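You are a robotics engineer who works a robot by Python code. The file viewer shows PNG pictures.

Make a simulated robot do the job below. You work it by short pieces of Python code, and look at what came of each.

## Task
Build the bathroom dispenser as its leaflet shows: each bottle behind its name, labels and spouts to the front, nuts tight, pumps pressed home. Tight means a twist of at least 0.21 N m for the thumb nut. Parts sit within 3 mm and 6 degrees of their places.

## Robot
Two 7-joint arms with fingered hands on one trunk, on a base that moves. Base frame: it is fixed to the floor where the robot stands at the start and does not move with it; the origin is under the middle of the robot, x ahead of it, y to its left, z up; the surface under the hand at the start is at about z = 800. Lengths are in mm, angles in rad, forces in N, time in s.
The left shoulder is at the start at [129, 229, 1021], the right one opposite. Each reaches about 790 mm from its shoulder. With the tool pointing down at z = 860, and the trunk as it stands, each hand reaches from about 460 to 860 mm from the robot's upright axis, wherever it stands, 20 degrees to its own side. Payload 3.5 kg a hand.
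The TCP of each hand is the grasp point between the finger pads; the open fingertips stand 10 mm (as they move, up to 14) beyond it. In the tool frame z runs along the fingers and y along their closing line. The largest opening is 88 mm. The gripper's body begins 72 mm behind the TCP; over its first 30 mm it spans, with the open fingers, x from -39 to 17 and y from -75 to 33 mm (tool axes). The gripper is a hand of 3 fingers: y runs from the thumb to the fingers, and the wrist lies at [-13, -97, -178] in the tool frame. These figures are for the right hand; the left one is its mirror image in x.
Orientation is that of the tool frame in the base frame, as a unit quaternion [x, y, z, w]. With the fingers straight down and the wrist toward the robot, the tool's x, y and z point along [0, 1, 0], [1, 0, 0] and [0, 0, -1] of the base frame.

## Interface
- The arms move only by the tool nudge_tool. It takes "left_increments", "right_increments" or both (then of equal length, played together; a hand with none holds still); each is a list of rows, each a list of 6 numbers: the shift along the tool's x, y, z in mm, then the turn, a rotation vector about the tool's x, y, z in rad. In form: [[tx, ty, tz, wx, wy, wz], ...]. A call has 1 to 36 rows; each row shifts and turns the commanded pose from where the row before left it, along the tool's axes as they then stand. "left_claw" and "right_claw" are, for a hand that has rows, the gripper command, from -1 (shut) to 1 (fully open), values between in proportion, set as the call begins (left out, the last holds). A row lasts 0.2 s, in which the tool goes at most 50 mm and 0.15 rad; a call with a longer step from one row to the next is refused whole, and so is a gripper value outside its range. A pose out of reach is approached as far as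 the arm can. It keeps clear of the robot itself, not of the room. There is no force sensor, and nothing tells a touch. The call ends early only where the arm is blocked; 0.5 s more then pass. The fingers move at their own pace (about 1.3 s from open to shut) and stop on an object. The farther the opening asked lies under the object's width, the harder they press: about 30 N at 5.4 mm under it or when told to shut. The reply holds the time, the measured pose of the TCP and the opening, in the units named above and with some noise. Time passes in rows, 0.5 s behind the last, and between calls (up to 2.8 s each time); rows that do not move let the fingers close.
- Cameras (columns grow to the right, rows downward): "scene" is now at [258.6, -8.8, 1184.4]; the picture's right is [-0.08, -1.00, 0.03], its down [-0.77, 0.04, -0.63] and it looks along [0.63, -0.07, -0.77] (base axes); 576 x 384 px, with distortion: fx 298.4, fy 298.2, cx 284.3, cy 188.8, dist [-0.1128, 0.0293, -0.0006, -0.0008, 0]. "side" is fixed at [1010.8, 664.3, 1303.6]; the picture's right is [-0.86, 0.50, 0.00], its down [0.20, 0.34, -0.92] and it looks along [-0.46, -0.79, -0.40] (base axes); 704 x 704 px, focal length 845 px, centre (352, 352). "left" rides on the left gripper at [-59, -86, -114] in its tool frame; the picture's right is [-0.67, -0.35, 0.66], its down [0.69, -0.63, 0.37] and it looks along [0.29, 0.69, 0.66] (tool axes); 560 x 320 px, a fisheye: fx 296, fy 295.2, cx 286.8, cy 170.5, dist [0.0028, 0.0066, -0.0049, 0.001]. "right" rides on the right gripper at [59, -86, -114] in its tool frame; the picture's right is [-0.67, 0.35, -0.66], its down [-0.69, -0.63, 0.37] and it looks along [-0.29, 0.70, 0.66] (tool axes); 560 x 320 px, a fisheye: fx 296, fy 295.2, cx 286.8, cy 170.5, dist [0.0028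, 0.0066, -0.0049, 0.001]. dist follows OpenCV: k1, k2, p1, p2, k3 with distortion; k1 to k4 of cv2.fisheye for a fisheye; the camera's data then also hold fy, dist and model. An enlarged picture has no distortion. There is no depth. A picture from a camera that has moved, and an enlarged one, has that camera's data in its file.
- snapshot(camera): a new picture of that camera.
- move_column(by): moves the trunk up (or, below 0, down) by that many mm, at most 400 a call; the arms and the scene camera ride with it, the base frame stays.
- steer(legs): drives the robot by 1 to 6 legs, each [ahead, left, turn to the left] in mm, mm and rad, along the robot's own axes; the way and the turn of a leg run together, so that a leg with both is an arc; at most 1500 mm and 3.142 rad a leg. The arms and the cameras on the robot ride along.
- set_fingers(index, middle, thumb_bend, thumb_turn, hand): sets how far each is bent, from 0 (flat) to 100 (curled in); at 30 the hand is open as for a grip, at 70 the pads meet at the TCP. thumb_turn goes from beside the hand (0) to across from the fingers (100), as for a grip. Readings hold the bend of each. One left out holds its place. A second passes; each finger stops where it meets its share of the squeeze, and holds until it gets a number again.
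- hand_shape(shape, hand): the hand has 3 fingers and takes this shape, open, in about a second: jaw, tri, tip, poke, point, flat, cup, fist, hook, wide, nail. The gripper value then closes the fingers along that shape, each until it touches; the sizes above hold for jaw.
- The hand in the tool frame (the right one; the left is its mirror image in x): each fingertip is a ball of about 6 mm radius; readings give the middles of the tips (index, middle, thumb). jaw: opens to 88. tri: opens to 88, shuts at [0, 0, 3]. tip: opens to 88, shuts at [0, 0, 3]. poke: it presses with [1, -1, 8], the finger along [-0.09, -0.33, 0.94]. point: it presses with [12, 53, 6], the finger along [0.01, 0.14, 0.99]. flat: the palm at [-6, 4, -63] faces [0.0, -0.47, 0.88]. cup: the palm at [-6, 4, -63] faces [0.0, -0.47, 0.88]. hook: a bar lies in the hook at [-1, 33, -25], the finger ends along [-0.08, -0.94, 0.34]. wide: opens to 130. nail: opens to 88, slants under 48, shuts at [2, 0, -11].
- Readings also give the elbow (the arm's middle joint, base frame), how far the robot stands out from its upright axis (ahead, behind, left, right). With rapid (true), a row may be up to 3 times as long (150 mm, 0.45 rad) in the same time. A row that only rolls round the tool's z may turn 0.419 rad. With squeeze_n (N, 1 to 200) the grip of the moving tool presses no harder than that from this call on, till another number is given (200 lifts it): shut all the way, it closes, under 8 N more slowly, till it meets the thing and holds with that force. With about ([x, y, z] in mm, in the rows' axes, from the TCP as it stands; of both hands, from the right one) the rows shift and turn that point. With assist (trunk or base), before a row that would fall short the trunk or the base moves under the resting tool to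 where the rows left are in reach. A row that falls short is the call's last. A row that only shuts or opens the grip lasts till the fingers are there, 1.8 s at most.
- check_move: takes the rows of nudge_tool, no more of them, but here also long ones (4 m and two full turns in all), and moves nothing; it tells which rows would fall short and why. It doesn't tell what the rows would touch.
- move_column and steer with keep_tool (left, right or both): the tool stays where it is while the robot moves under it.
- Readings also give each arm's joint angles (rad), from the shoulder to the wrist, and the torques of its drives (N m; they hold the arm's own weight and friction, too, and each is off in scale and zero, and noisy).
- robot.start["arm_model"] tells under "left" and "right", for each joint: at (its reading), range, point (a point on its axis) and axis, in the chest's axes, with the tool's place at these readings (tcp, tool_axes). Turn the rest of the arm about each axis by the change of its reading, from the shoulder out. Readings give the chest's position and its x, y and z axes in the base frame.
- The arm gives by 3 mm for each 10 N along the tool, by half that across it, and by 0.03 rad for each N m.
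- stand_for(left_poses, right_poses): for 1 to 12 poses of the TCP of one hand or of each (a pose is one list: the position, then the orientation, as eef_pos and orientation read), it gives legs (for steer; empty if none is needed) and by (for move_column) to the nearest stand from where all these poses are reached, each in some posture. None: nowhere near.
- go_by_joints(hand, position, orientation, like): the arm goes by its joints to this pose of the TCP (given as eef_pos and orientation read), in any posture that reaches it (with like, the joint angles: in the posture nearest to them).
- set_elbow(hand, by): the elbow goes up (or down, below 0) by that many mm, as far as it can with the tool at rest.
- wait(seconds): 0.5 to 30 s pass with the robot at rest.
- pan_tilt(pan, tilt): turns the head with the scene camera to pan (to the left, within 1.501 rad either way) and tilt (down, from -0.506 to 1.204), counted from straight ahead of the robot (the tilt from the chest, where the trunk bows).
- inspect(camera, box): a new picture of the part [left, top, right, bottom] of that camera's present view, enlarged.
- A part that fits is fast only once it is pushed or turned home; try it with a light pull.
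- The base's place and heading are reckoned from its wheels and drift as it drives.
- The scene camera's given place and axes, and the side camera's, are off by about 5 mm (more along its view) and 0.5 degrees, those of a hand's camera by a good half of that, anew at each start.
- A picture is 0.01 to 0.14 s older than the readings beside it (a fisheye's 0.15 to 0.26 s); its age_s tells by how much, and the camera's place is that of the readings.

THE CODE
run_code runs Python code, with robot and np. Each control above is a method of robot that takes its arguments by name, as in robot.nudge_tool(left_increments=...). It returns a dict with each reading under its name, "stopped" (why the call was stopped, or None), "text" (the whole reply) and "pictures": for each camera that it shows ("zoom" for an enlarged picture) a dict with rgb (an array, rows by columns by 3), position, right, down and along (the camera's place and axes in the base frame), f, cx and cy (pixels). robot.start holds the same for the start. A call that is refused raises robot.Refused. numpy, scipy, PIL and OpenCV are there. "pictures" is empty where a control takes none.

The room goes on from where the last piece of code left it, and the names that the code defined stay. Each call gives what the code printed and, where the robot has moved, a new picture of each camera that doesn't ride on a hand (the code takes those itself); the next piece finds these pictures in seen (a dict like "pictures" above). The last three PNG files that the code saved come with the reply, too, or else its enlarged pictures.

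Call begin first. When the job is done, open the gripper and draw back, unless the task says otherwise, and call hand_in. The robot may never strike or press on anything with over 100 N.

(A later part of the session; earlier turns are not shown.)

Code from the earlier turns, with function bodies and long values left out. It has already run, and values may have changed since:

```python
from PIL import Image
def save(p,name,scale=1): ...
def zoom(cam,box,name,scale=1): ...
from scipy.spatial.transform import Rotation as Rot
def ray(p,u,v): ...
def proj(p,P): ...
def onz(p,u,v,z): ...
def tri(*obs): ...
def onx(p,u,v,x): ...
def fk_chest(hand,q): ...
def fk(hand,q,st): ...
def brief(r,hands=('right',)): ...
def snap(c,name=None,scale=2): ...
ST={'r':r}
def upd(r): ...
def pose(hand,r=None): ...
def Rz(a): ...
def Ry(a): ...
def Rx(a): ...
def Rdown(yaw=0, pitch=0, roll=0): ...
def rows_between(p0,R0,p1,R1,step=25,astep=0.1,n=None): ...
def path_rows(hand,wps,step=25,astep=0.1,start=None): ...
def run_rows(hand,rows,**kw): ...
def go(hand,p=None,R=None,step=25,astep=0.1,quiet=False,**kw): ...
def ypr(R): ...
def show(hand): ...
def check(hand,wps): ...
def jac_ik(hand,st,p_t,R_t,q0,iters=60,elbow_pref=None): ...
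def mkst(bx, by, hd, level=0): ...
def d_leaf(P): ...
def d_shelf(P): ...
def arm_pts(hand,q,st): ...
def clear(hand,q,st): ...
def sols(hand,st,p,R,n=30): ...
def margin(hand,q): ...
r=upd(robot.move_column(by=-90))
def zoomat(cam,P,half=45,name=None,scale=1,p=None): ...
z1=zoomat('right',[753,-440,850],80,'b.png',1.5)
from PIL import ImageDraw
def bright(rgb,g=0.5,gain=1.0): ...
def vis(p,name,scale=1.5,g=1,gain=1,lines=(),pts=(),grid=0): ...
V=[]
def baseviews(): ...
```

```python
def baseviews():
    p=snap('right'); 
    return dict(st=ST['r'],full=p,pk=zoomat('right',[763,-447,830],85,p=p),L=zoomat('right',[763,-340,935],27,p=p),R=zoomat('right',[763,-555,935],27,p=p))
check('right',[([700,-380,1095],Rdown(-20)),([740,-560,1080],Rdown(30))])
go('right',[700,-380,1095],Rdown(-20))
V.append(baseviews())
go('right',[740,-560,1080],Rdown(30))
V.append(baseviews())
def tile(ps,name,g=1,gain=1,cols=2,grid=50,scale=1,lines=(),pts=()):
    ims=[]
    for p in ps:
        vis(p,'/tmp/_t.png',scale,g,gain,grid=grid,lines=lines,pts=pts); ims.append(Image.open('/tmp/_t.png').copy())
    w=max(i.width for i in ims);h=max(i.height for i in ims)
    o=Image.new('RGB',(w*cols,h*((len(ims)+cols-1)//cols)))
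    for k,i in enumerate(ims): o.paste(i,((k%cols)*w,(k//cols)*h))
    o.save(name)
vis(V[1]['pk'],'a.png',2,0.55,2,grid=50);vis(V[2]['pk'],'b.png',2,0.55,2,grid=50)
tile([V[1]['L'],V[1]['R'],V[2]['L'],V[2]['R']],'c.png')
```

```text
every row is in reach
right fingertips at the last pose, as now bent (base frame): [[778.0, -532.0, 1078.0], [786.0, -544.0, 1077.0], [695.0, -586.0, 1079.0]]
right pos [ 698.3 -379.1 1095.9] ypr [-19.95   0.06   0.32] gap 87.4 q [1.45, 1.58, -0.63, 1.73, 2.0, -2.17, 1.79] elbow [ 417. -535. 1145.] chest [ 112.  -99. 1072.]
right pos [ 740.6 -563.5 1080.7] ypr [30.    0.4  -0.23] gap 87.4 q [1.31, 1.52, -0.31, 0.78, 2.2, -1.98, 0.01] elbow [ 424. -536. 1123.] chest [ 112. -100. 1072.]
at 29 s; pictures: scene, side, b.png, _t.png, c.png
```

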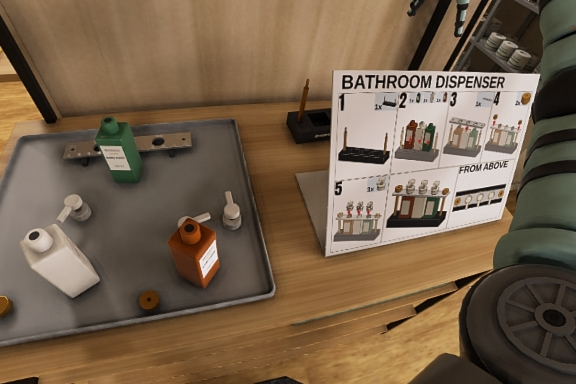

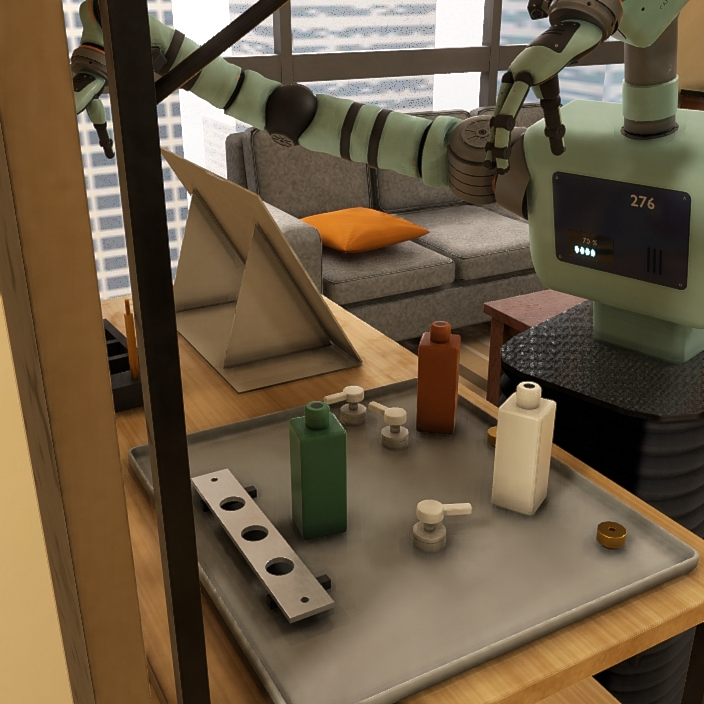

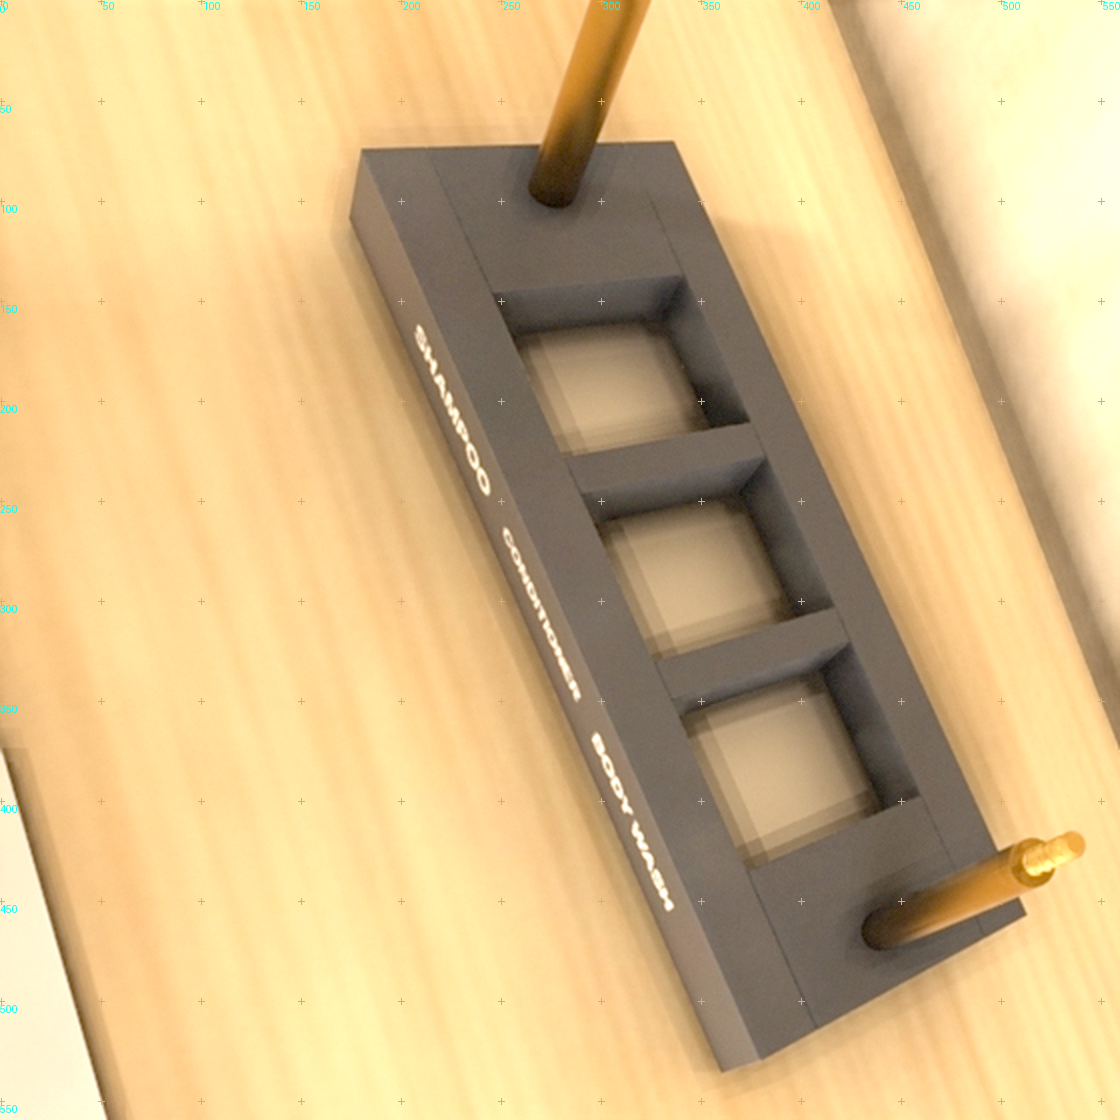

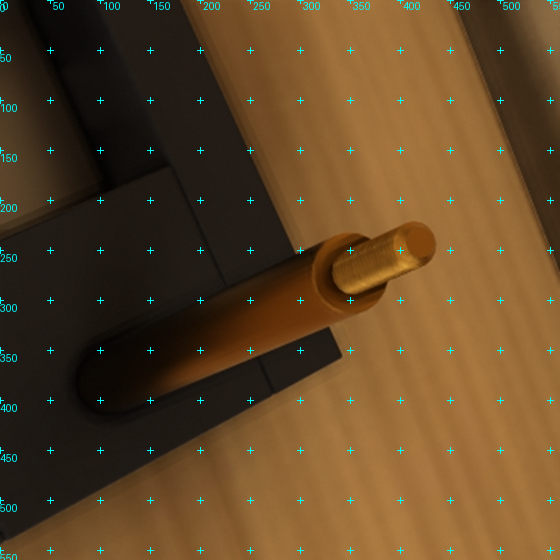

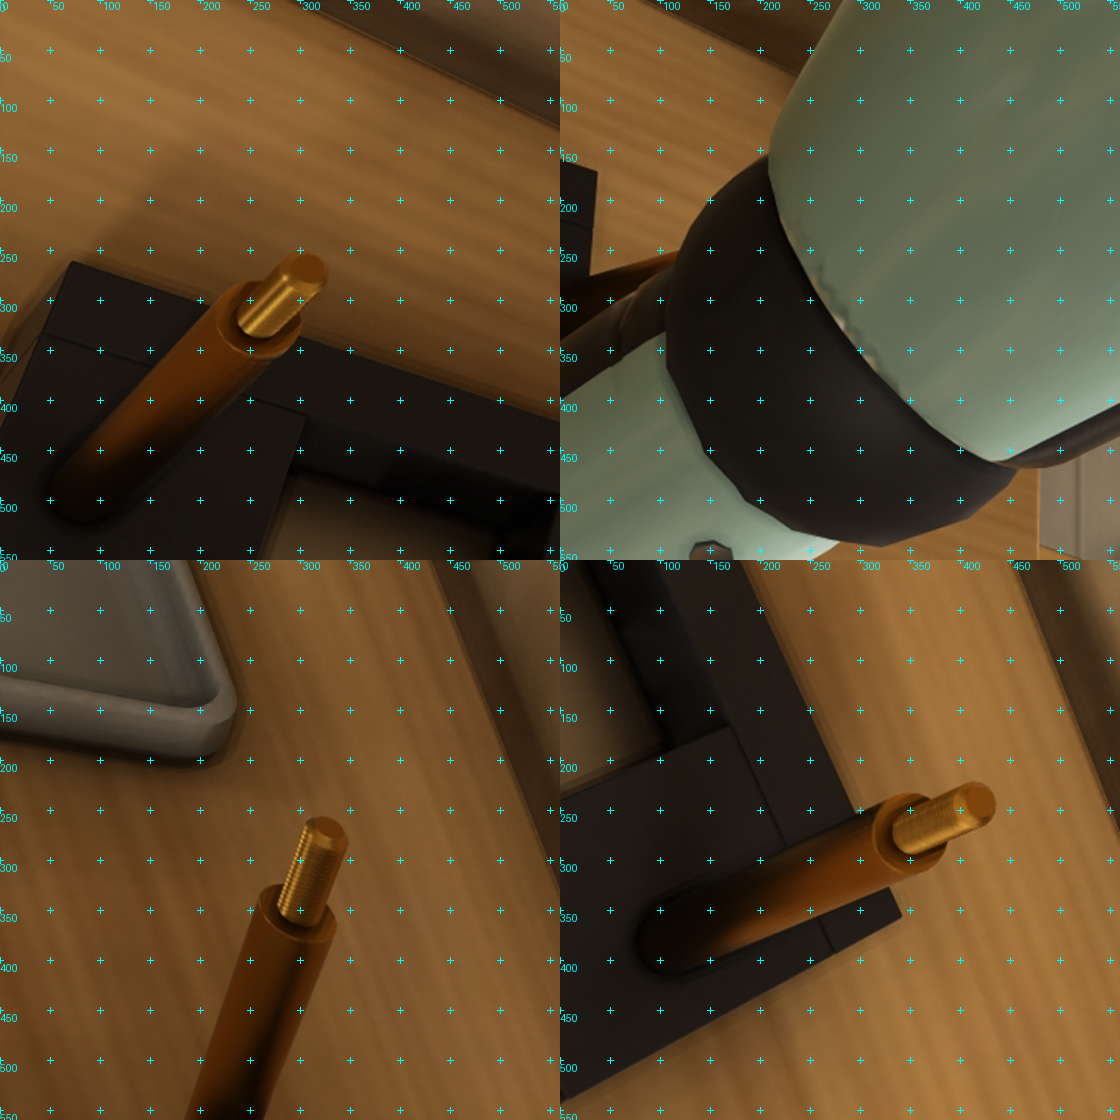

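```python
def vis(p,name=None,scale=1.5,g=1,gain=1,lines=(),pts=(),grid=0):
    im=Image.fromarray(bright(p['rgb'],g,gain))
    im=im.resize((int(im.width*scale),int(im.height*scale)),Image.LANCZOS)
    d=ImageDraw.Draw(im)
    S=lambda uv:((uv[0]+.5)*scale,(uv[1]+.5)*scale)
    if grid:
        H,W=p['rgb'].shape[:2]
        for u in range(0,W,grid):
            d.text((S((u,0))[0]+2,0),str(u),fill=(0,255,255))
            for v in range(0,H,grid):
                x,y=S((u,v)); d.line([(x-3,y),(x+3,y)],fill=(0,255,255)); d.line([(x,y-3),(x,y+3)],fill=(0,255,255))
        for v in range(0,H,grid): d.text((0,S((0,v))[1]+2),str(v),fill=(0,255,255))
    for L in lines:
        uv=proj(p,L); d.line([S(a) for a in uv],fill=(0,255,0),width=1)
    for P in pts:
        x,y=S(proj(p,P)); d.ellipse([x-2,y-2,x+2,y+2],outline=(255,0,0))
    if name: im.save(name)
    return im
def tile(ps,name,g=1,gain=1,cols=2,grid=50,scale=1,lines=(),pts=()):
    ims=[vis(p,None,scale,g,gain,grid=grid,lines=lines,pts=pts) for p in ps]
    w=max(i.width for i in ims);h=max(i.height for i in ims)
    o=Image.new('RGB',(w*cols,h*((len(ims)+cols-1)//cols)))
    for k,i in enumerate(ims): o.paste(i,((k%cols)*w,(k//cols)*h))
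    o.save(name)
vis(V[1]['pk'],'a.png',2,0.55,2,grid=50)
print('studL',tri((V[0]['L'],425,277),(V[1]['L'],309,270),(V[2]['L'],328,271)))
print('studR',tri((V[0]['R'],440,188),(V[2]['R'],420,243)))
print('shoulderL',tri((V[0]['L'],405,343),(V[1]['L'],259,320),(V[2]['L'],297,354)))
print('shoulderR',tri((V[0]['R'],374,215),(V[2]['R'],350,273)))
h=lambda x,y:(x/2-.5,y/2-.5)
a,b=V[0]['pk'],V[2]['pk']
C={'FL':((73,241),(362,150)),'FLb':((68,306),(350,219)),'FR':((1109,934),(762,1059)),'FRb':((1050,951),(722,1072)),'BL':((397,29),(674,141)),
'p1FL':((350,339),(493,293)),'p1BL':((522,195),(683,275)),'p1BR':((706,332),(751,421)),'p1FR':((556,482),(565,458)),
'p2FL':((601,513),(580,494)),'p2BL':((744,361),(767,456)),'p2BR':((912,486),(836,606)),'p2FR':((786,641),(655,662)),
'p3FL':((828,670),(671,700)),'p3BL':((947,513),(851,641)),'p3BR':((1099,625),(921,797)),'p3FR':((998,788),(747,871))}
for k,(u,v) in C.items(): print(k,tri((a,*h(*u)),(b,*h(*v))))
```

```text
studL (array([ 762.43, -340.3 ,  943.16]), [1.4, 1.7, 0.5])
studR (array([ 772.85, -558.11,  947.72]), [0.0, 0.0])
shoulderL (array([ 762.33, -340.29,  923.5 ]), [1.5, 1.9, 0.6])
shoulderR (array([ 772.16, -558.07,  929.56]), [0.2, 0.2])
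FL (array([ 724.91, -329.39,  836.97]), [0.2, 0.2])
FLb (array([ 725.13, -329.21,  803.51]), [0.2, 0.2])
FR (array([ 737.24, -574.73,  840.3 ]), [0.2, 0.2])
FRb (array([ 736.68, -574.93,  808.94]), [0.1, 0.1])
BL (array([ 797.21, -326.91,  839.45]), [0.2, 0.2])
p1FL (array([ 740.07, -372.15,  840.03]), [0.1, 0.1])
p1BL (array([ 786.92, -368.54,  837.45]), [0.3, 0.3])
p1BR (array([ 788.66, -415.49,  839.73]), [0.1, 0.1])
p1FR (array([ 742.77, -418.21,  838.78]), [0.2, 0.2])
p2FL (array([ 742.59, -428.93,  840.69]), [0.2, 0.2])
p2BL (array([ 790.1 , -425.61,  837.72]), [0.1, 0.1])
p2BR (array([ 791.7 , -472.58,  840.09]), [0.1, 0.1])
p2FR (array([ 745.62, -475.01,  839.09]), [0.1, 0.1])
p3FL (array([ 745.39, -485.8 ,  841.22]), [0.1, 0.1])
p3BL (array([ 792.32, -483.04,  839.56]), [0.0, 0.0])
p3BR (array([ 795.49, -529.87,  838.32]), [0.2, 0.2])
p3FR (array([ 747.23, -532.16,  842.96]), [0.0, 0.0])
at 29 s; pictures: a.png
```

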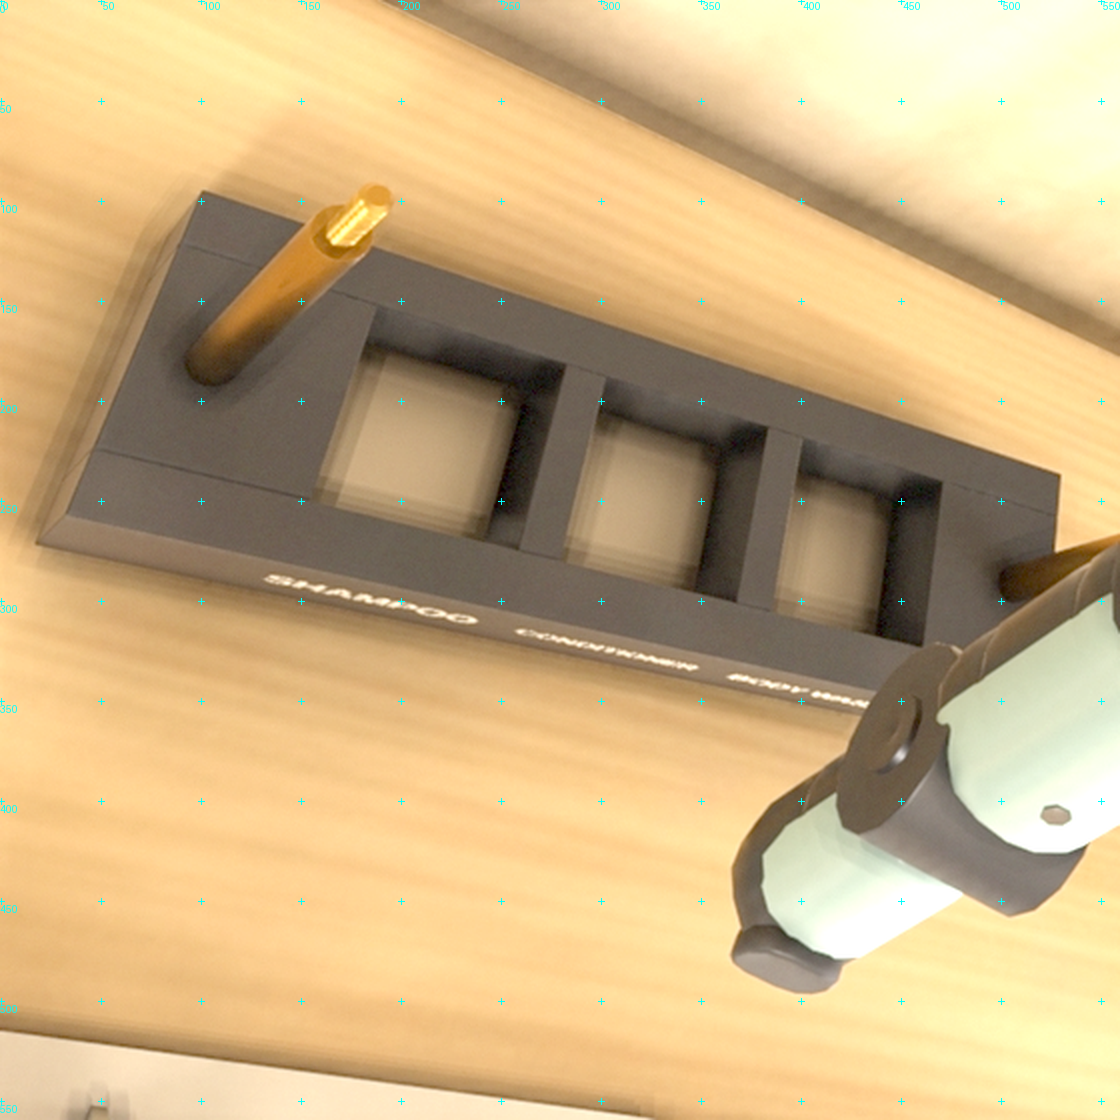

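```python
from scipy.optimize import least_squares
def corr(p,he,dv=None):
    # picture with its camera pose corrected by a mounting error he=(t,rotvec) in camera axes
    Rc=np.array([p['right'],p['down'],p['along']],float).T
    U,_,Vt=np.linalg.svd(Rc);Rc=U@Vt
    e=np.array(he,float) if dv is None else np.array(he)+dv
    q=dict(p); q['position']=np.array(p['position'])+Rc@e[:3]
    Rn=Rc@Rot.from_rotvec(e[3:]).as_matrix()
    q['right'],q['down'],q['along']=Rn.T
    return q
BN=['x','y','z','yaw','L','W','H','s','pitch','post','hs','ht']
B0=np.array([767.5,-450,839,3,246,73,35,47,57,218,87,106.])
def bfeat(B):
    x,y,z,yaw,L,W,H,s,pi,po,hs,ht=B
    F={'FL':(-W/2,L/2,0),'FLb':(-W/2,L/2,-H),'FR':(-W/2,-L/2,0),'FRb':(-W/2,-L/2,-H),'BL':(W/2,L/2,0),'BR':(W/2,-L/2,0),
       'studL':(0,po/2,ht),'studR':(0,-po/2,ht),'shL':(0,po/2,hs),'shR':(0,-po/2,hs)}
    for k in range(3):
        c=(1-k)*pi
        for n,(a,b) in dict(FL=(-1,1),BL=(1,1),BR=(1,-1),FR=(-1,-1)).items(): F['p%d%s'%(k+1,n)]=(a*s/2,c+b*s/2,0)
        F['p%d'%(k+1)]=(0,c,0)
    R=Rz(yaw); return {k:R@np.array(v,float)+np.array([x,y,z]) for k,v in F.items()}
OBS=[]
for k,(u,v) in C.items():
    OBS.append((0,V[0]['pk'],k,*h(*u))); OBS.append((2,V[2]['pk'],k,*h(*v)))
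OBS.append((2,V[2]['pk'],'BR',*h(1027,914)))
for k,u in {'FL':(68,513),'FLb':(36,544),'BL':(203,190),'BR':(1061,474),'p1FL':(310,498),'p1BL':(375,305),'p1BR':(566,363),'p1FR':(520,548),'p2BL':(605,375),'p2BR':(767,425),'p2FR':(739,600),'p2FL':(562,558),'p3BL':(802,437),'p3BR':(942,480),'p3FR':(923,644),'p3FL':(775,609)}.items(): OBS.append((1,V[1]['pk'],k,*h(*u)))
OBS+=[(0,V[0]['L'],'studL',425,277),(1,V[1]['L'],'studL',309,270),(2,V[2]['L'],'studL',328,271),(0,V[0]['R'],'studR',440,188),(2,V[2]['R'],'studR',420,243),
(0,V[0]['L'],'shL',405,343),(1,V[1]['L'],'shL',259,320),(2,V[2]['L'],'shL',297,354),(0,V[0]['R'],'shR',374,215),(2,V[2]['R'],'shR',350,273),(0,V[0]['R'],'BR',265,201),(2,V[2]['R'],'BR',342,356),(1,V[1]['L'],'BL',73,261)]
def bundle(OBS,B0,nv):
    def res(x):
        B=x[:12];he=x[12:18];dv=x[18:].reshape(-1,6);F=bfeat(B);r=[]
        for i,p,k,u,v in OBS:
            s=0.7 if p['f']<1200 else 1.5
            r+=list((proj(corr(p,he,dv[i]),F[k])-[u,v])/s)
        r+=list(he[:3]/2.5)+list(he[3:]/0.005)+list((dv[:,:3]/0.3).ravel())+list((dv[:,3:]/0.0015).ravel())
        return np.array(r)
    s=least_squares(res,np.r_[B0,np.zeros(6+6*nv)],x_scale=np.r_[np.ones(12),np.tile([1,1,1,.003,.003,.003],nv+1)])
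    cov=np.linalg.inv(s.jac.T@s.jac)
    return s,np.sqrt(np.diag(cov))
s,sd=bundle(OBS,B0,3)
for n,a,b in zip(BN,s.x,sd): print(n,round(a,2),'+-',round(b,2))
print('he',s.x[12:15],s.x[15:18]*1000,sd[12:15],sd[15:18]*1000)
print(s.x[18:].reshape(-1,6)*[1,1,1,1000,1000,1000]); print('rms',np.sqrt(np.mean(s.fun**2)),np.abs(s.fun).max())
B=s.x[:12];HE={'right':s.x[12:18],'left':np.zeros(6)}
for i in range(3):
    p=snap('right'); print(p['position'],p['along']*1000, )
```

```text
x 767.04 +- 1.13
y -447.61 +- 0.9
z 834.91 +- 3.91
yaw 3.32 +- 0.24
L 248.35 +- 1.91
W 74.08 +- 0.59
H 33.44 +- 0.53
s 46.97 +- 0.36
pitch 57.84 +- 0.45
post 218.98 +- 1.61
hs 89.06 +- 0.87
ht 108.8 +- 1.02
he [-0.67  0.64 -1.19] [ 4.5  -3.13 -0.11] [2.02 1.83 2.26] [3.05 2.11 2.95]
[[-0.33  0.15 -0.16 -0.21 -2.9  -0.98]
 [ 0.23 -0.17  0.01 -0.41  2.6   0.85]
 [ 0.08  0.04  0.13  1.02  0.02  0.12]]
rms 0.7585941404484037 2.23456927361456
[ 637.5 -555.9 1195.4] [ 740.2   97.6 -665.3]
[ 637.5 -555.9 1195.4] [ 740.2   97.6 -665.3]
[ 637.5 -555.9 1195.4] [ 740.2   97.6 -665.3]
at 29 s; pictures: none, as the robot has not moved
```

```python
check('left',[([430,330,1130],Rdown(25))])
go('left',[430,330,1130],Rdown(25))
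go('right',[700,-400,1095],Rdown(10))
go('right',[660,-200,1090],Rdown(10))
Rr=snap('right','a.png')
r=upd(robot.pan_tilt(pan=-0.3,tilt=0.55))
```

```text
every row is in reach
left fingertips at the last pose, as now bent (base frame): [[476.0, 347.0, 1128.0], [471.0, 360.0, 1127.0], [384.0, 310.0, 1129.0]]
left pos [ 431.9  331.8 1129.3] ypr [24.65 -0.06 -0.1 ] gap 88.0 q [2.43, 1.8, -1.59, 2.05, 2.19, -1.8, 1.47] elbow [  95.  422. 1203.] chest [ 112.  -98. 1072.]
right pos [ 702.1 -397.5 1095.4] ypr [ 9.98 -0.15 -0.18] gap 87.4 q [1.2, 1.67, -0.41, 1.63, 2.05, -1.77, 0.97] elbow [ 392. -559. 1136.] chest [ 112.  -98. 1072.]
right pos [ 659.2 -201.  1087.7] ypr [9.82 0.   0.  ] gap 87.4 q [1.65, 1.31, -0.75, 1.89, 2.03, -2.08, 1.7] elbow [ 475. -471. 1141.] chest [ 112.  -97. 1072.]
at 38 s; pictures: scene, side, a.png
```

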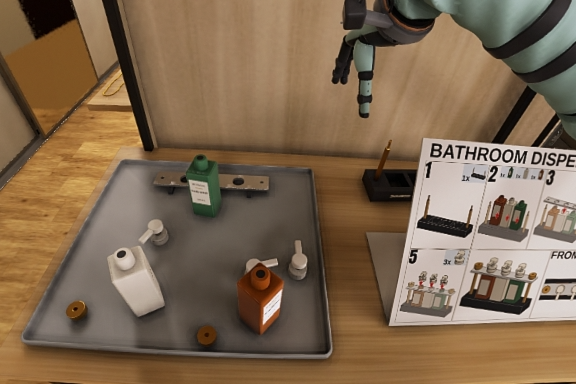

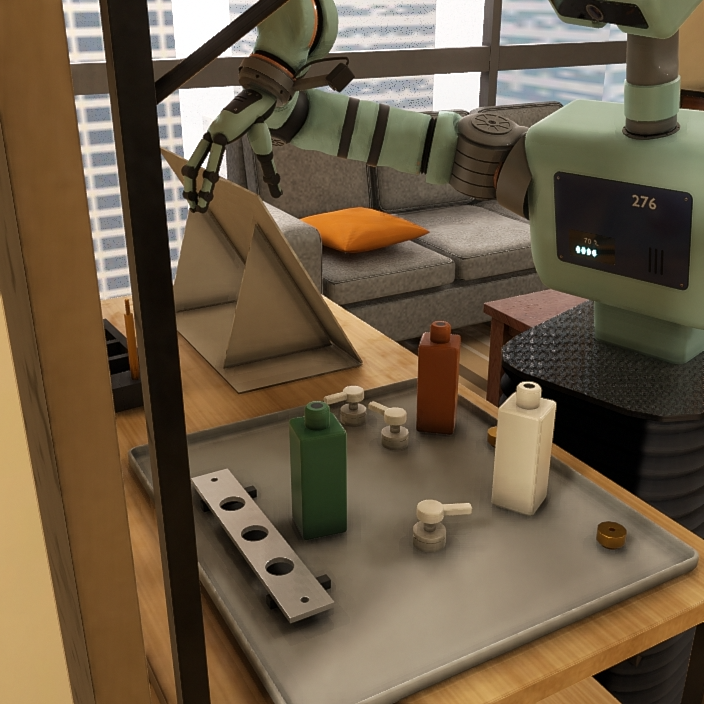

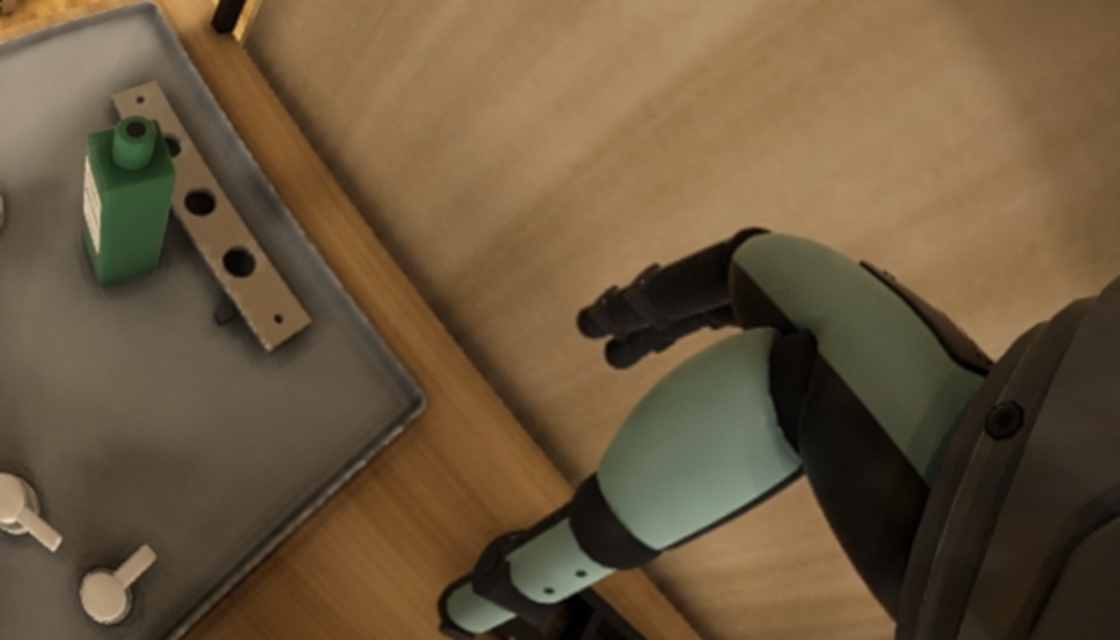

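```python
r=upd(robot.set_elbow(hand='right',by=80)); show('right'); print(clear('right',r['right_joint angles'],r))
G0=[688,22,880]
gr=corr(zoomat('right',G0,55),HE['right']); gs=zoomat('scene',G0,42); gd=zoomat('side',[679,28,875],80)
vis(gr,'a.png',1.6,0.7,1.5,grid=50)
tile([gs,gd],'b.png',0.7,1.5,scale=1.2)
lf=zoomat('scene',[612,-310,1056],32); lf2=zoomat('side',[603,-303,1056],58)
tile([lf,lf2],'c.png')
```

```text
right pos [ 659.8 -199.5 1088.9] ypr [9.82 0.15 0.18] gap 87.4 q [2.13, 1.45, -1.41, 1.9, 2.0, -1.66, 1.54] elbow [ 440. -483. 1209.] chest [ 111.  -96. 1071.]
(178, 201, 120)
at 39 s; pictures: scene, side, a.png, b.png, c.png
```

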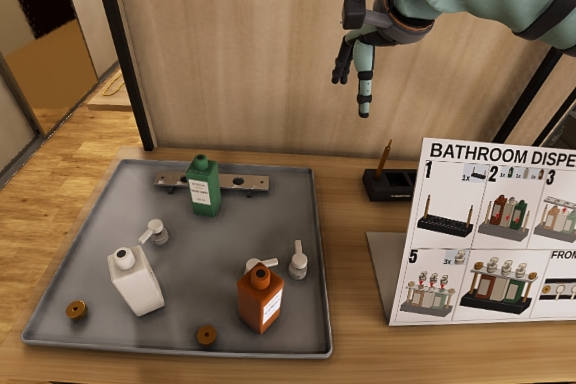

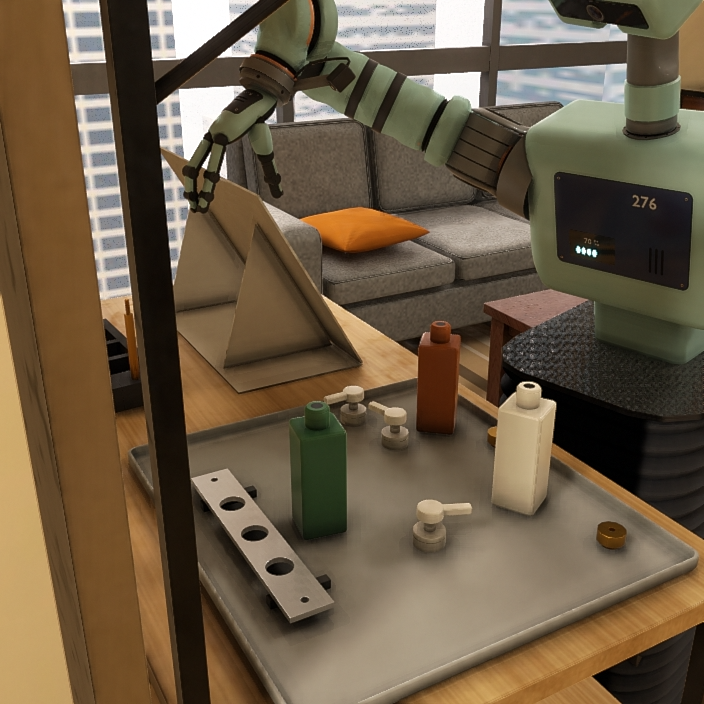

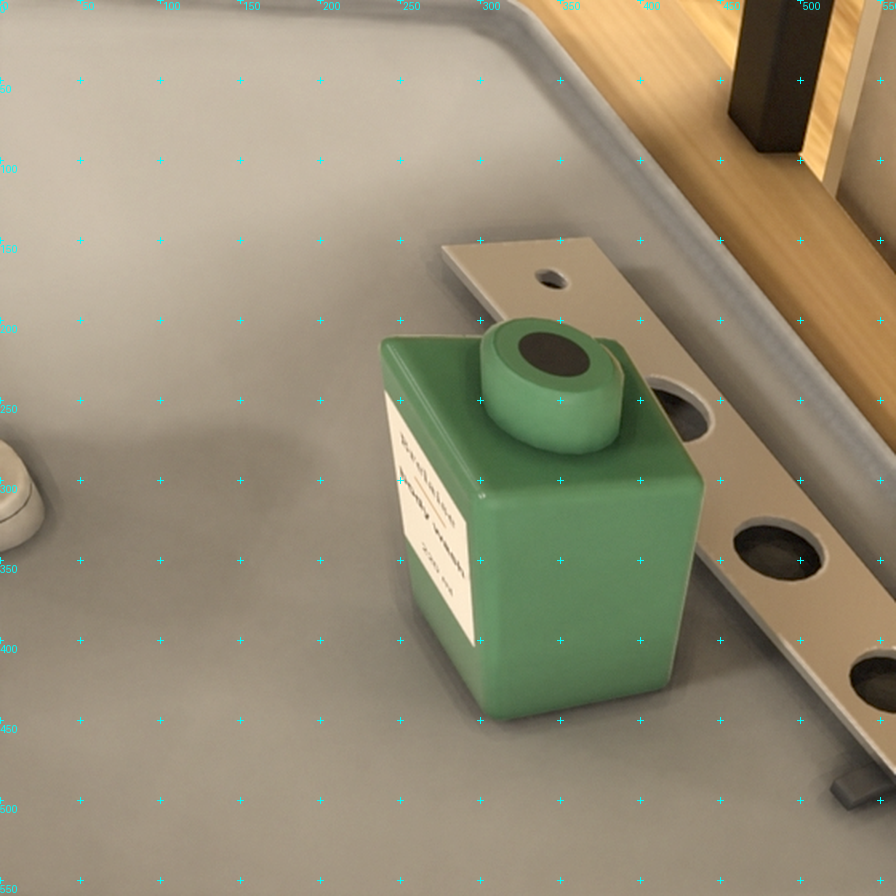

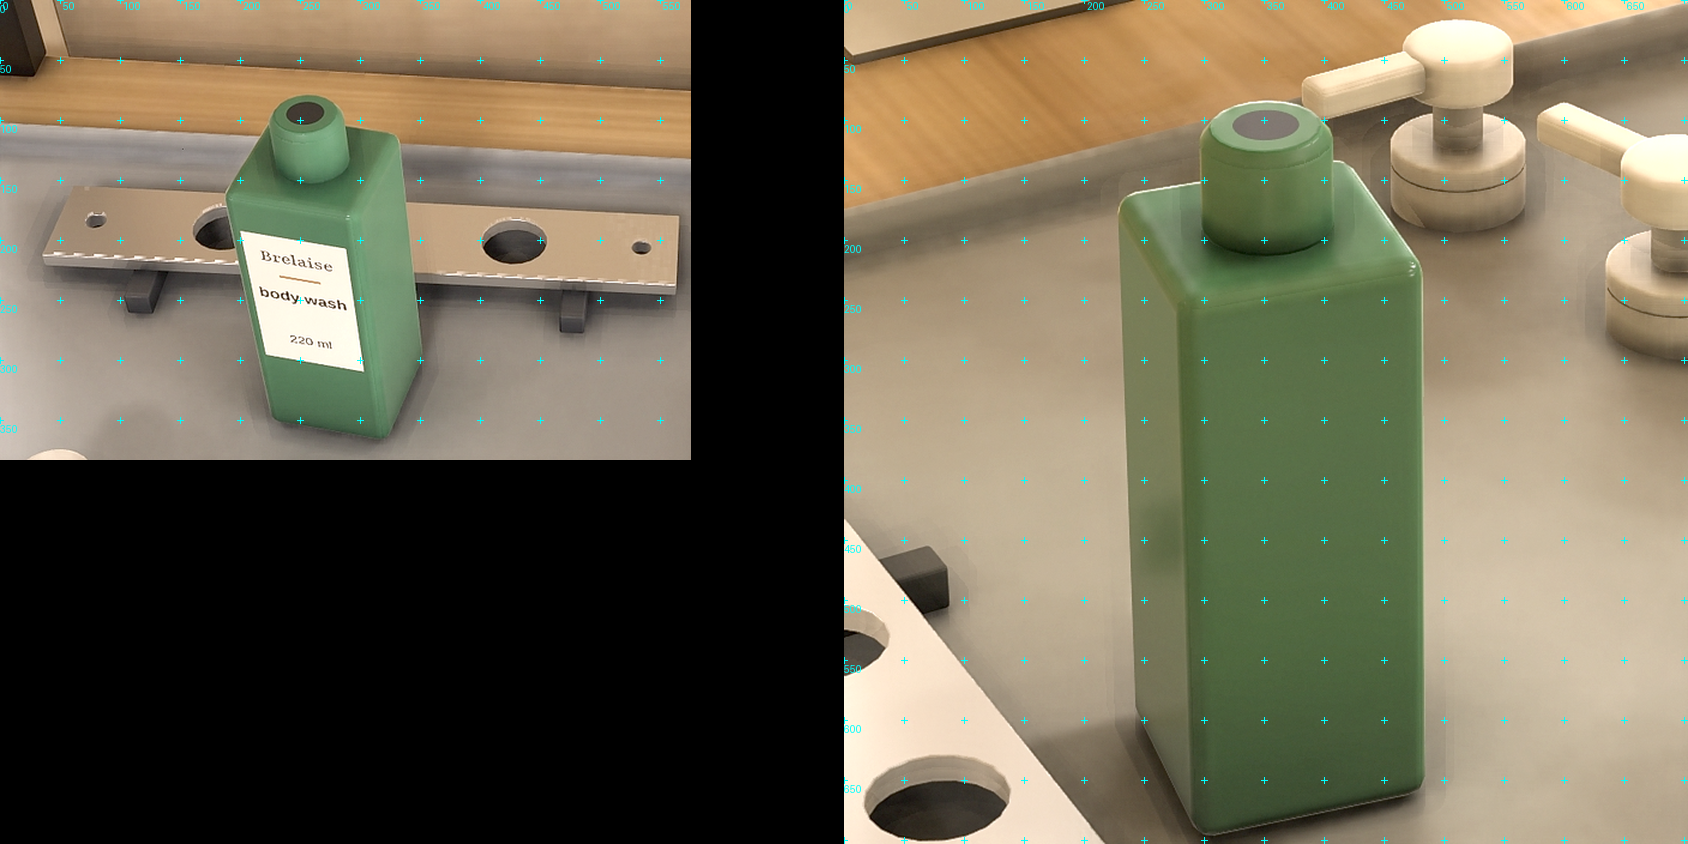

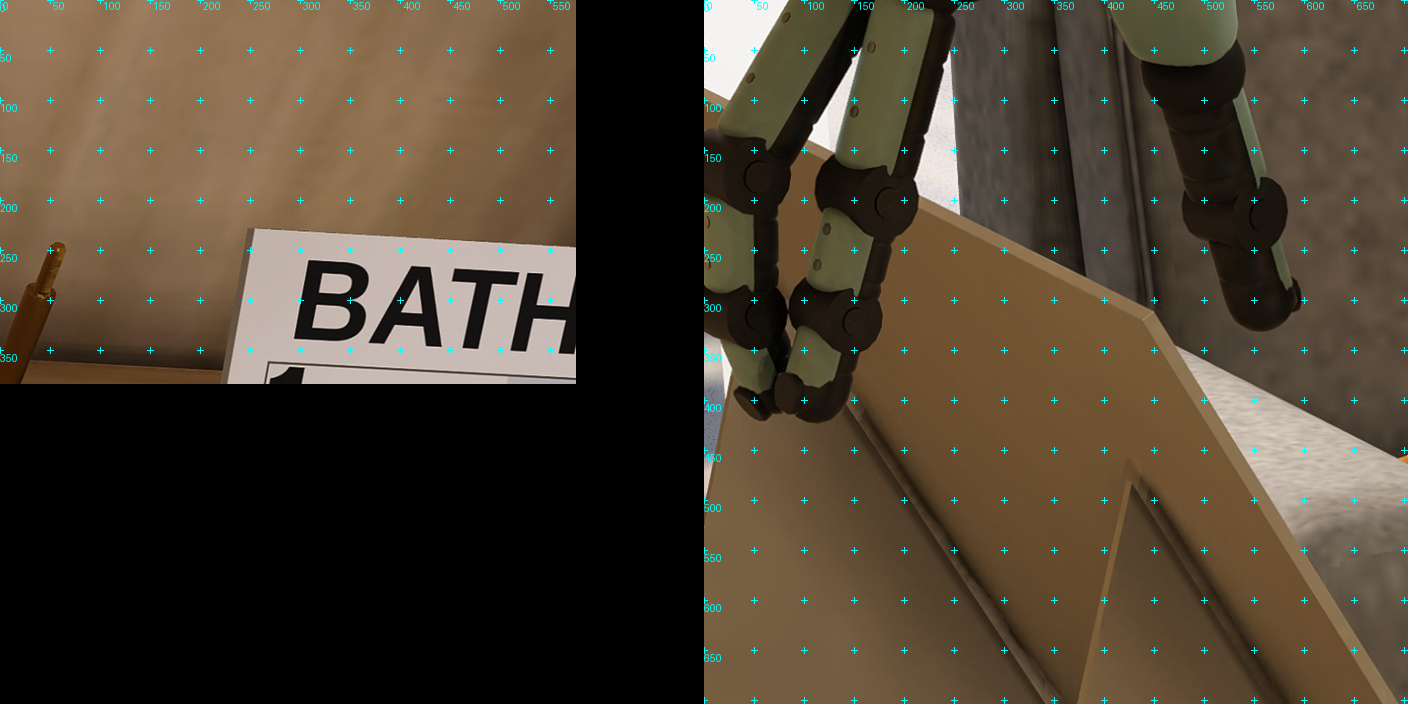

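```python
from scipy.spatial import ConvexHull
from scipy.ndimage import map_coordinates,gaussian_filter
print('neck',tri((gr,345.8,221.4),(gs,253.7,92.8)),tri((gd,351.2,103.7),(gs,253.7,92.8)))
print('leaf',tri((lf,248,229),(lf2,440,318)))
def fib(n):
    i=np.arange(n)+.5;ph=np.arccos(1-2*i/n);th=np.pi*(1+5**.5)*i
    return np.c_[np.cos(th)*np.sin(ph),np.sin(th)*np.sin(ph),np.cos(ph)]
SPH=fib(400)
def rbox(w,hh,r=3.,d=None):
    d=d or w
    c=np.array([[a*(d/2-r),b*(w/2-r),z] for a in(-1,1) for b in(-1,1) for z in (r,hh-r)])
    return (c[:,None]+SPH*r).reshape(-1,3)
def cyl(r,z0,z1,n=72,c=(0,0)):
    a=np.linspace(0,2*np.pi,n,endpoint=False)
    return np.concatenate([np.c_[c[0]+r*np.cos(a),c[1]+r*np.sin(a),np.full(n,z)] for z in(z0,z1)])
def hull_samples(p,P,step=6):
    # samples along the outline of a convex body: (index a, index b, t), pixel, outward normal
    uv=proj(p,P);hv=ConvexHull(uv).vertices;out=[];acc=0
    for a,b in zip(hv,np.roll(hv,-1)):
        d=uv[b]-uv[a];L=np.linalg.norm(d)
        if L<1e-6: continue
        n=np.array([d[1],-d[0]])/L
        while acc<L:
            out.append((a,b,acc/L,uv[a]+d*acc/L,n));acc+=step
        acc-=L
    return out
def edge_search(F,uv,n,rad,sign=0):
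    t=np.arange(-rad,rad+.01,.5);xy=uv+t[:,None]*n
    H,W=F.shape[:2]
    if xy.min()<1 or xy[:,0].max()>W-2 or xy[:,1].max()>H-2: return None
    tg=np.array([-n[1],n[0]])
    prof=np.mean([np.stack([map_coordinates(F[...,c],[xy[:,1]+k*tg[1],xy[:,0]+k*tg[0]],order=1) for c in range(F.shape[2])],1) for k in(-1.5,0,1.5)],0)
    d=prof[2:]-prof[:-2]
    g=np.linalg.norm(d,axis=1) if sign==0 else sign*d[:,0]
    w=g*(1-0.3*(t[1:-1]/rad)**2)
    i=np.argmax(w)
    if i==0 or i==len(g)-1: return None
    den=g[i-1]-2*g[i]+g[i+1]
    off=np.clip(0.5*(g[i-1]-g[i+1])/den,-1,1) if den<0 else 0
    return t[1+i]+off*.5,g[i],prof[max(0,i-5)],prof[min(len(prof)-1,i+7)]
def feat(p,kind=None):
    a=gaussian_filter(p['rgb'].astype(float),(0.8,0.8,0))
    return np.sqrt(a/255.)*255
def sil_fit(views,bodies,x0,prior,rads=(14,8,4,3),keep=None,step=6,minG=4,verbose=True):
    # views: list of (picture, fn(x)->picture) ; bodies(x)-> list of convex point sets in the world
    x=np.array(x0,float);x0=x.copy();prior=np.array(prior,float);Fs=[feat(v[0]) for v in views]
    for rad in rads:
        M=[];bs=bodies(x)
        for vi,(p,fn) in enumerate(views):
            q=fn(x) if fn else p
            for bi,P in enumerate(bs):
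                for a,b,t,uv,n in hull_samples(q,P,step):
                    e=edge_search(Fs[vi],uv,n,rad)
                    if e is None or e[1]<minG: continue
                    if keep and not keep(vi,bi,uv,e[2],e[3],P[a]*(1-t)+P[b]*t): continue
                    M.append((vi,bi,a,b,uv+n*e[0],n))
        grp={}
        for m in M: grp.setdefault((m[0],m[1]),[]).append(m)
        grp={k:(np.array([m[2] for m in g]),np.array([m[3] for m in g]),np.array([m[4] for m in g]),np.array([m[5] for m in g])) for k,g in grp.items()}
        def res(x):
            bs=bodies(x);qs=[fn(x) if fn else p for p,fn in views];r=[]
            for (vi,bi),(a,b,uv,n) in grp.items():
                A=np.atleast_2d(proj(qs[vi],bs[bi][a]));Bq=np.atleast_2d(proj(qs[vi],bs[bi][b]))
                d=Bq-A;t=np.clip(((uv-A)*d).sum(1)/np.maximum((d*d).sum(1),1e-9),0,1)
                r.append(((A+d*t[:,None]-uv)*n).sum(1))
            return np.concatenate(r+[(x-x0)/prior])
        s=least_squares(res,x,loss='cauchy',f_scale=max(1.0,rad/4),x_scale=np.minimum(prior,1)); x=s.x
    rr=s.fun[:len(M)]
    sd=np.sqrt(np.diag(np.linalg.inv(s.jac.T@s.jac+1e-9*np.eye(len(x)))))
    if verbose: print('fit',x,'sd',sd,'n',len(M),'inl',(np.abs(rr)<1.5).sum(),'med',np.median(np.abs(rr)).round(2))
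    return x,M
def outline(p,P):
    uv=proj(p,P);hv=ConvexHull(uv).vertices; return P[np.r_[hv,hv[0]]]
def shifted(p,d):
    q=dict(p);q['position']=np.array(p['position'])+d;return q
def bottle_bodies(pos,R,w=44,hh=116,rn=11.5,ht=134):
    return [rbox(w,hh)@R.T+pos, np.r_[cyl(rn,hh,ht-2),cyl(rn-2,ht-.1,ht)]@R.T+pos]
bod=lambda x:bottle_bodies(x[:3],Rz(x[3]),*x[4:8])
nk,_=tri((gr,345.8,221.4),(gs,253.7,92.8))
dsh=nk-tri((gd,351.2,103.7),(gs,253.7,92.8))[0]
x0=np.r_[nk[0],nk[1],nk[2]-134,-8,44,116,11.5,134,0,0,0,dsh]
views=[(gr,None),(gs,lambda x:shifted(gs,x[8:11])),(gd,lambda x:shifted(gd,x[11:14]))]
isgreen=lambda c:c[1]>c[0]*1.05
x,M=sil_fit(views,bod,x0,[5,5,5,10,2,4,2,4,3,3,3,6,6,6],rads=(25,14,8,4,3),keep=lambda vi,bi,uv,ci,co,P:isgreen(ci) and not isgreen(co))
ims=[vis(q,None,1.2,lines=[outline(q,b) for b in bod(x)]) for q in (gr,views[1][1](x),views[2][1](x))]
ims[0].save('a.png');ims[1].save('b.png');ims[2].save('c.png')
```

```text
neck (array([688.47,  32.29, 932.87]), [0.3, 0.3]) (array([680.31,  30.61, 939.32]), [0.5, 0.5])
leaf (array([ 589.38, -289.49, 1063.34]), [1.2, 1.2])
fit [686.51  29.07 800.19 -11.19  45.23 115.49  11.86 135.82  -1.5   -3.46   3.67   8.     0.62  -1.57] sd [0.68 1.02 2.17 0.16 0.24 0.62 0.1  0.72 1.65 0.49 0.76 2.44 4.4  0.78] n 389 inl 365 med 0.34
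at 39 s; pictures: a.png, b.png, c.png
```

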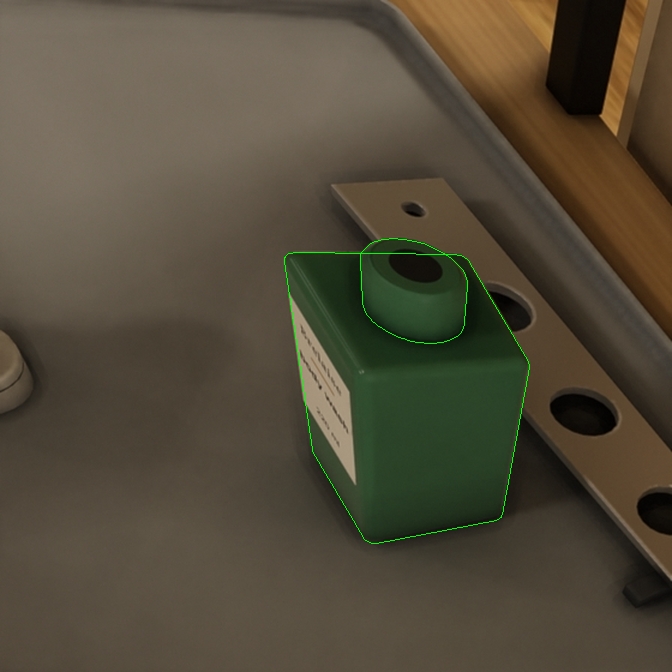

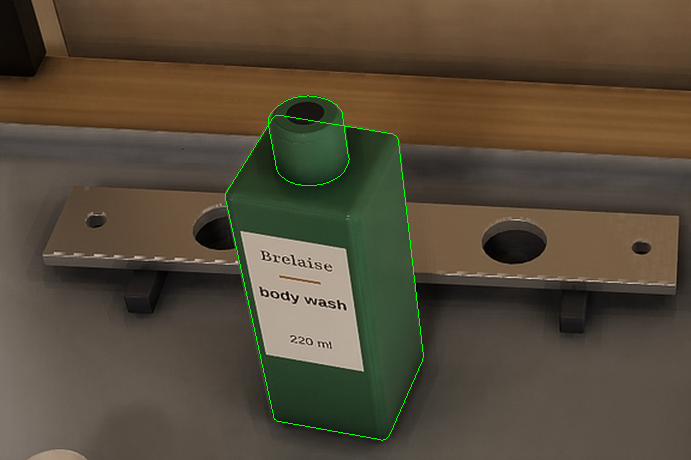

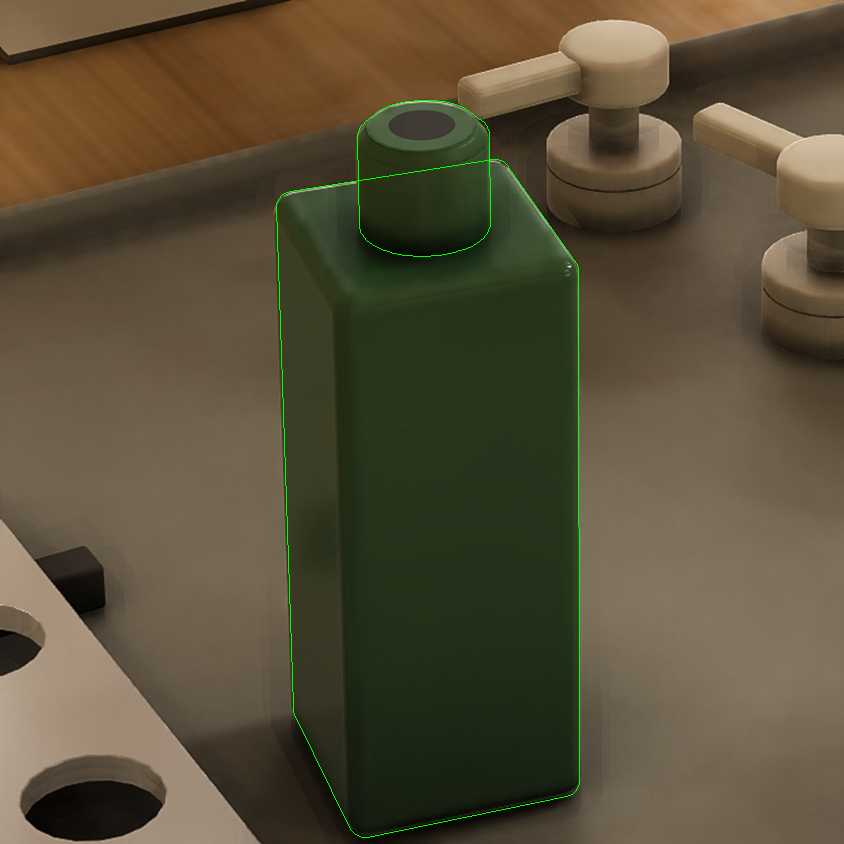

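```python
BW,BH,BRN,BHT=45.,115.,11.9,135.5
G=np.array([686.5,29.1,801.]);Gyaw=-11.2
tile([V[0]['full'],V[1]['full'],V[2]['full'],Rr],'a.png',scale=1.5)
check('right',[([686,0,1010],Rdown(Gyaw,10)),([686.5,29,900],Rdown(Gyaw,10))])
go('right',[670,-30,1040],Rdown(Gyaw,10))
go('right',[686.5,29,975],Rdown(Gyaw,10))
Rr2=snap('right','b.png')
```

```text
every row is in reach
right fingertips at the last pose, as now bent (base frame): [[734.0, 23.0, 889.0], [732.0, 9.0, 888.0], [638.0, 37.0, 907.0]]
right pos [ 670.6  -31.4 1040.7] ypr [-11.18   9.75  -0.3 ] gap 87.4 q [2.22, 0.8, -1.6, 1.41, 2.17, -1.83, 2.08] elbow [ 497. -301. 1227.] chest [ 113.  -96. 1071.]
right pos [685.4  27.3 973.9] ypr [-11.07   9.88   0.1 ] gap 87.4 q [2.11, 0.59, -1.6, 1.21, 2.04, -1.73, 2.05] elbow [ 507. -239. 1184.] chest [ 113.  -96. 1071.]
at 43 s; pictures: scene, side, a.png, b.png
```

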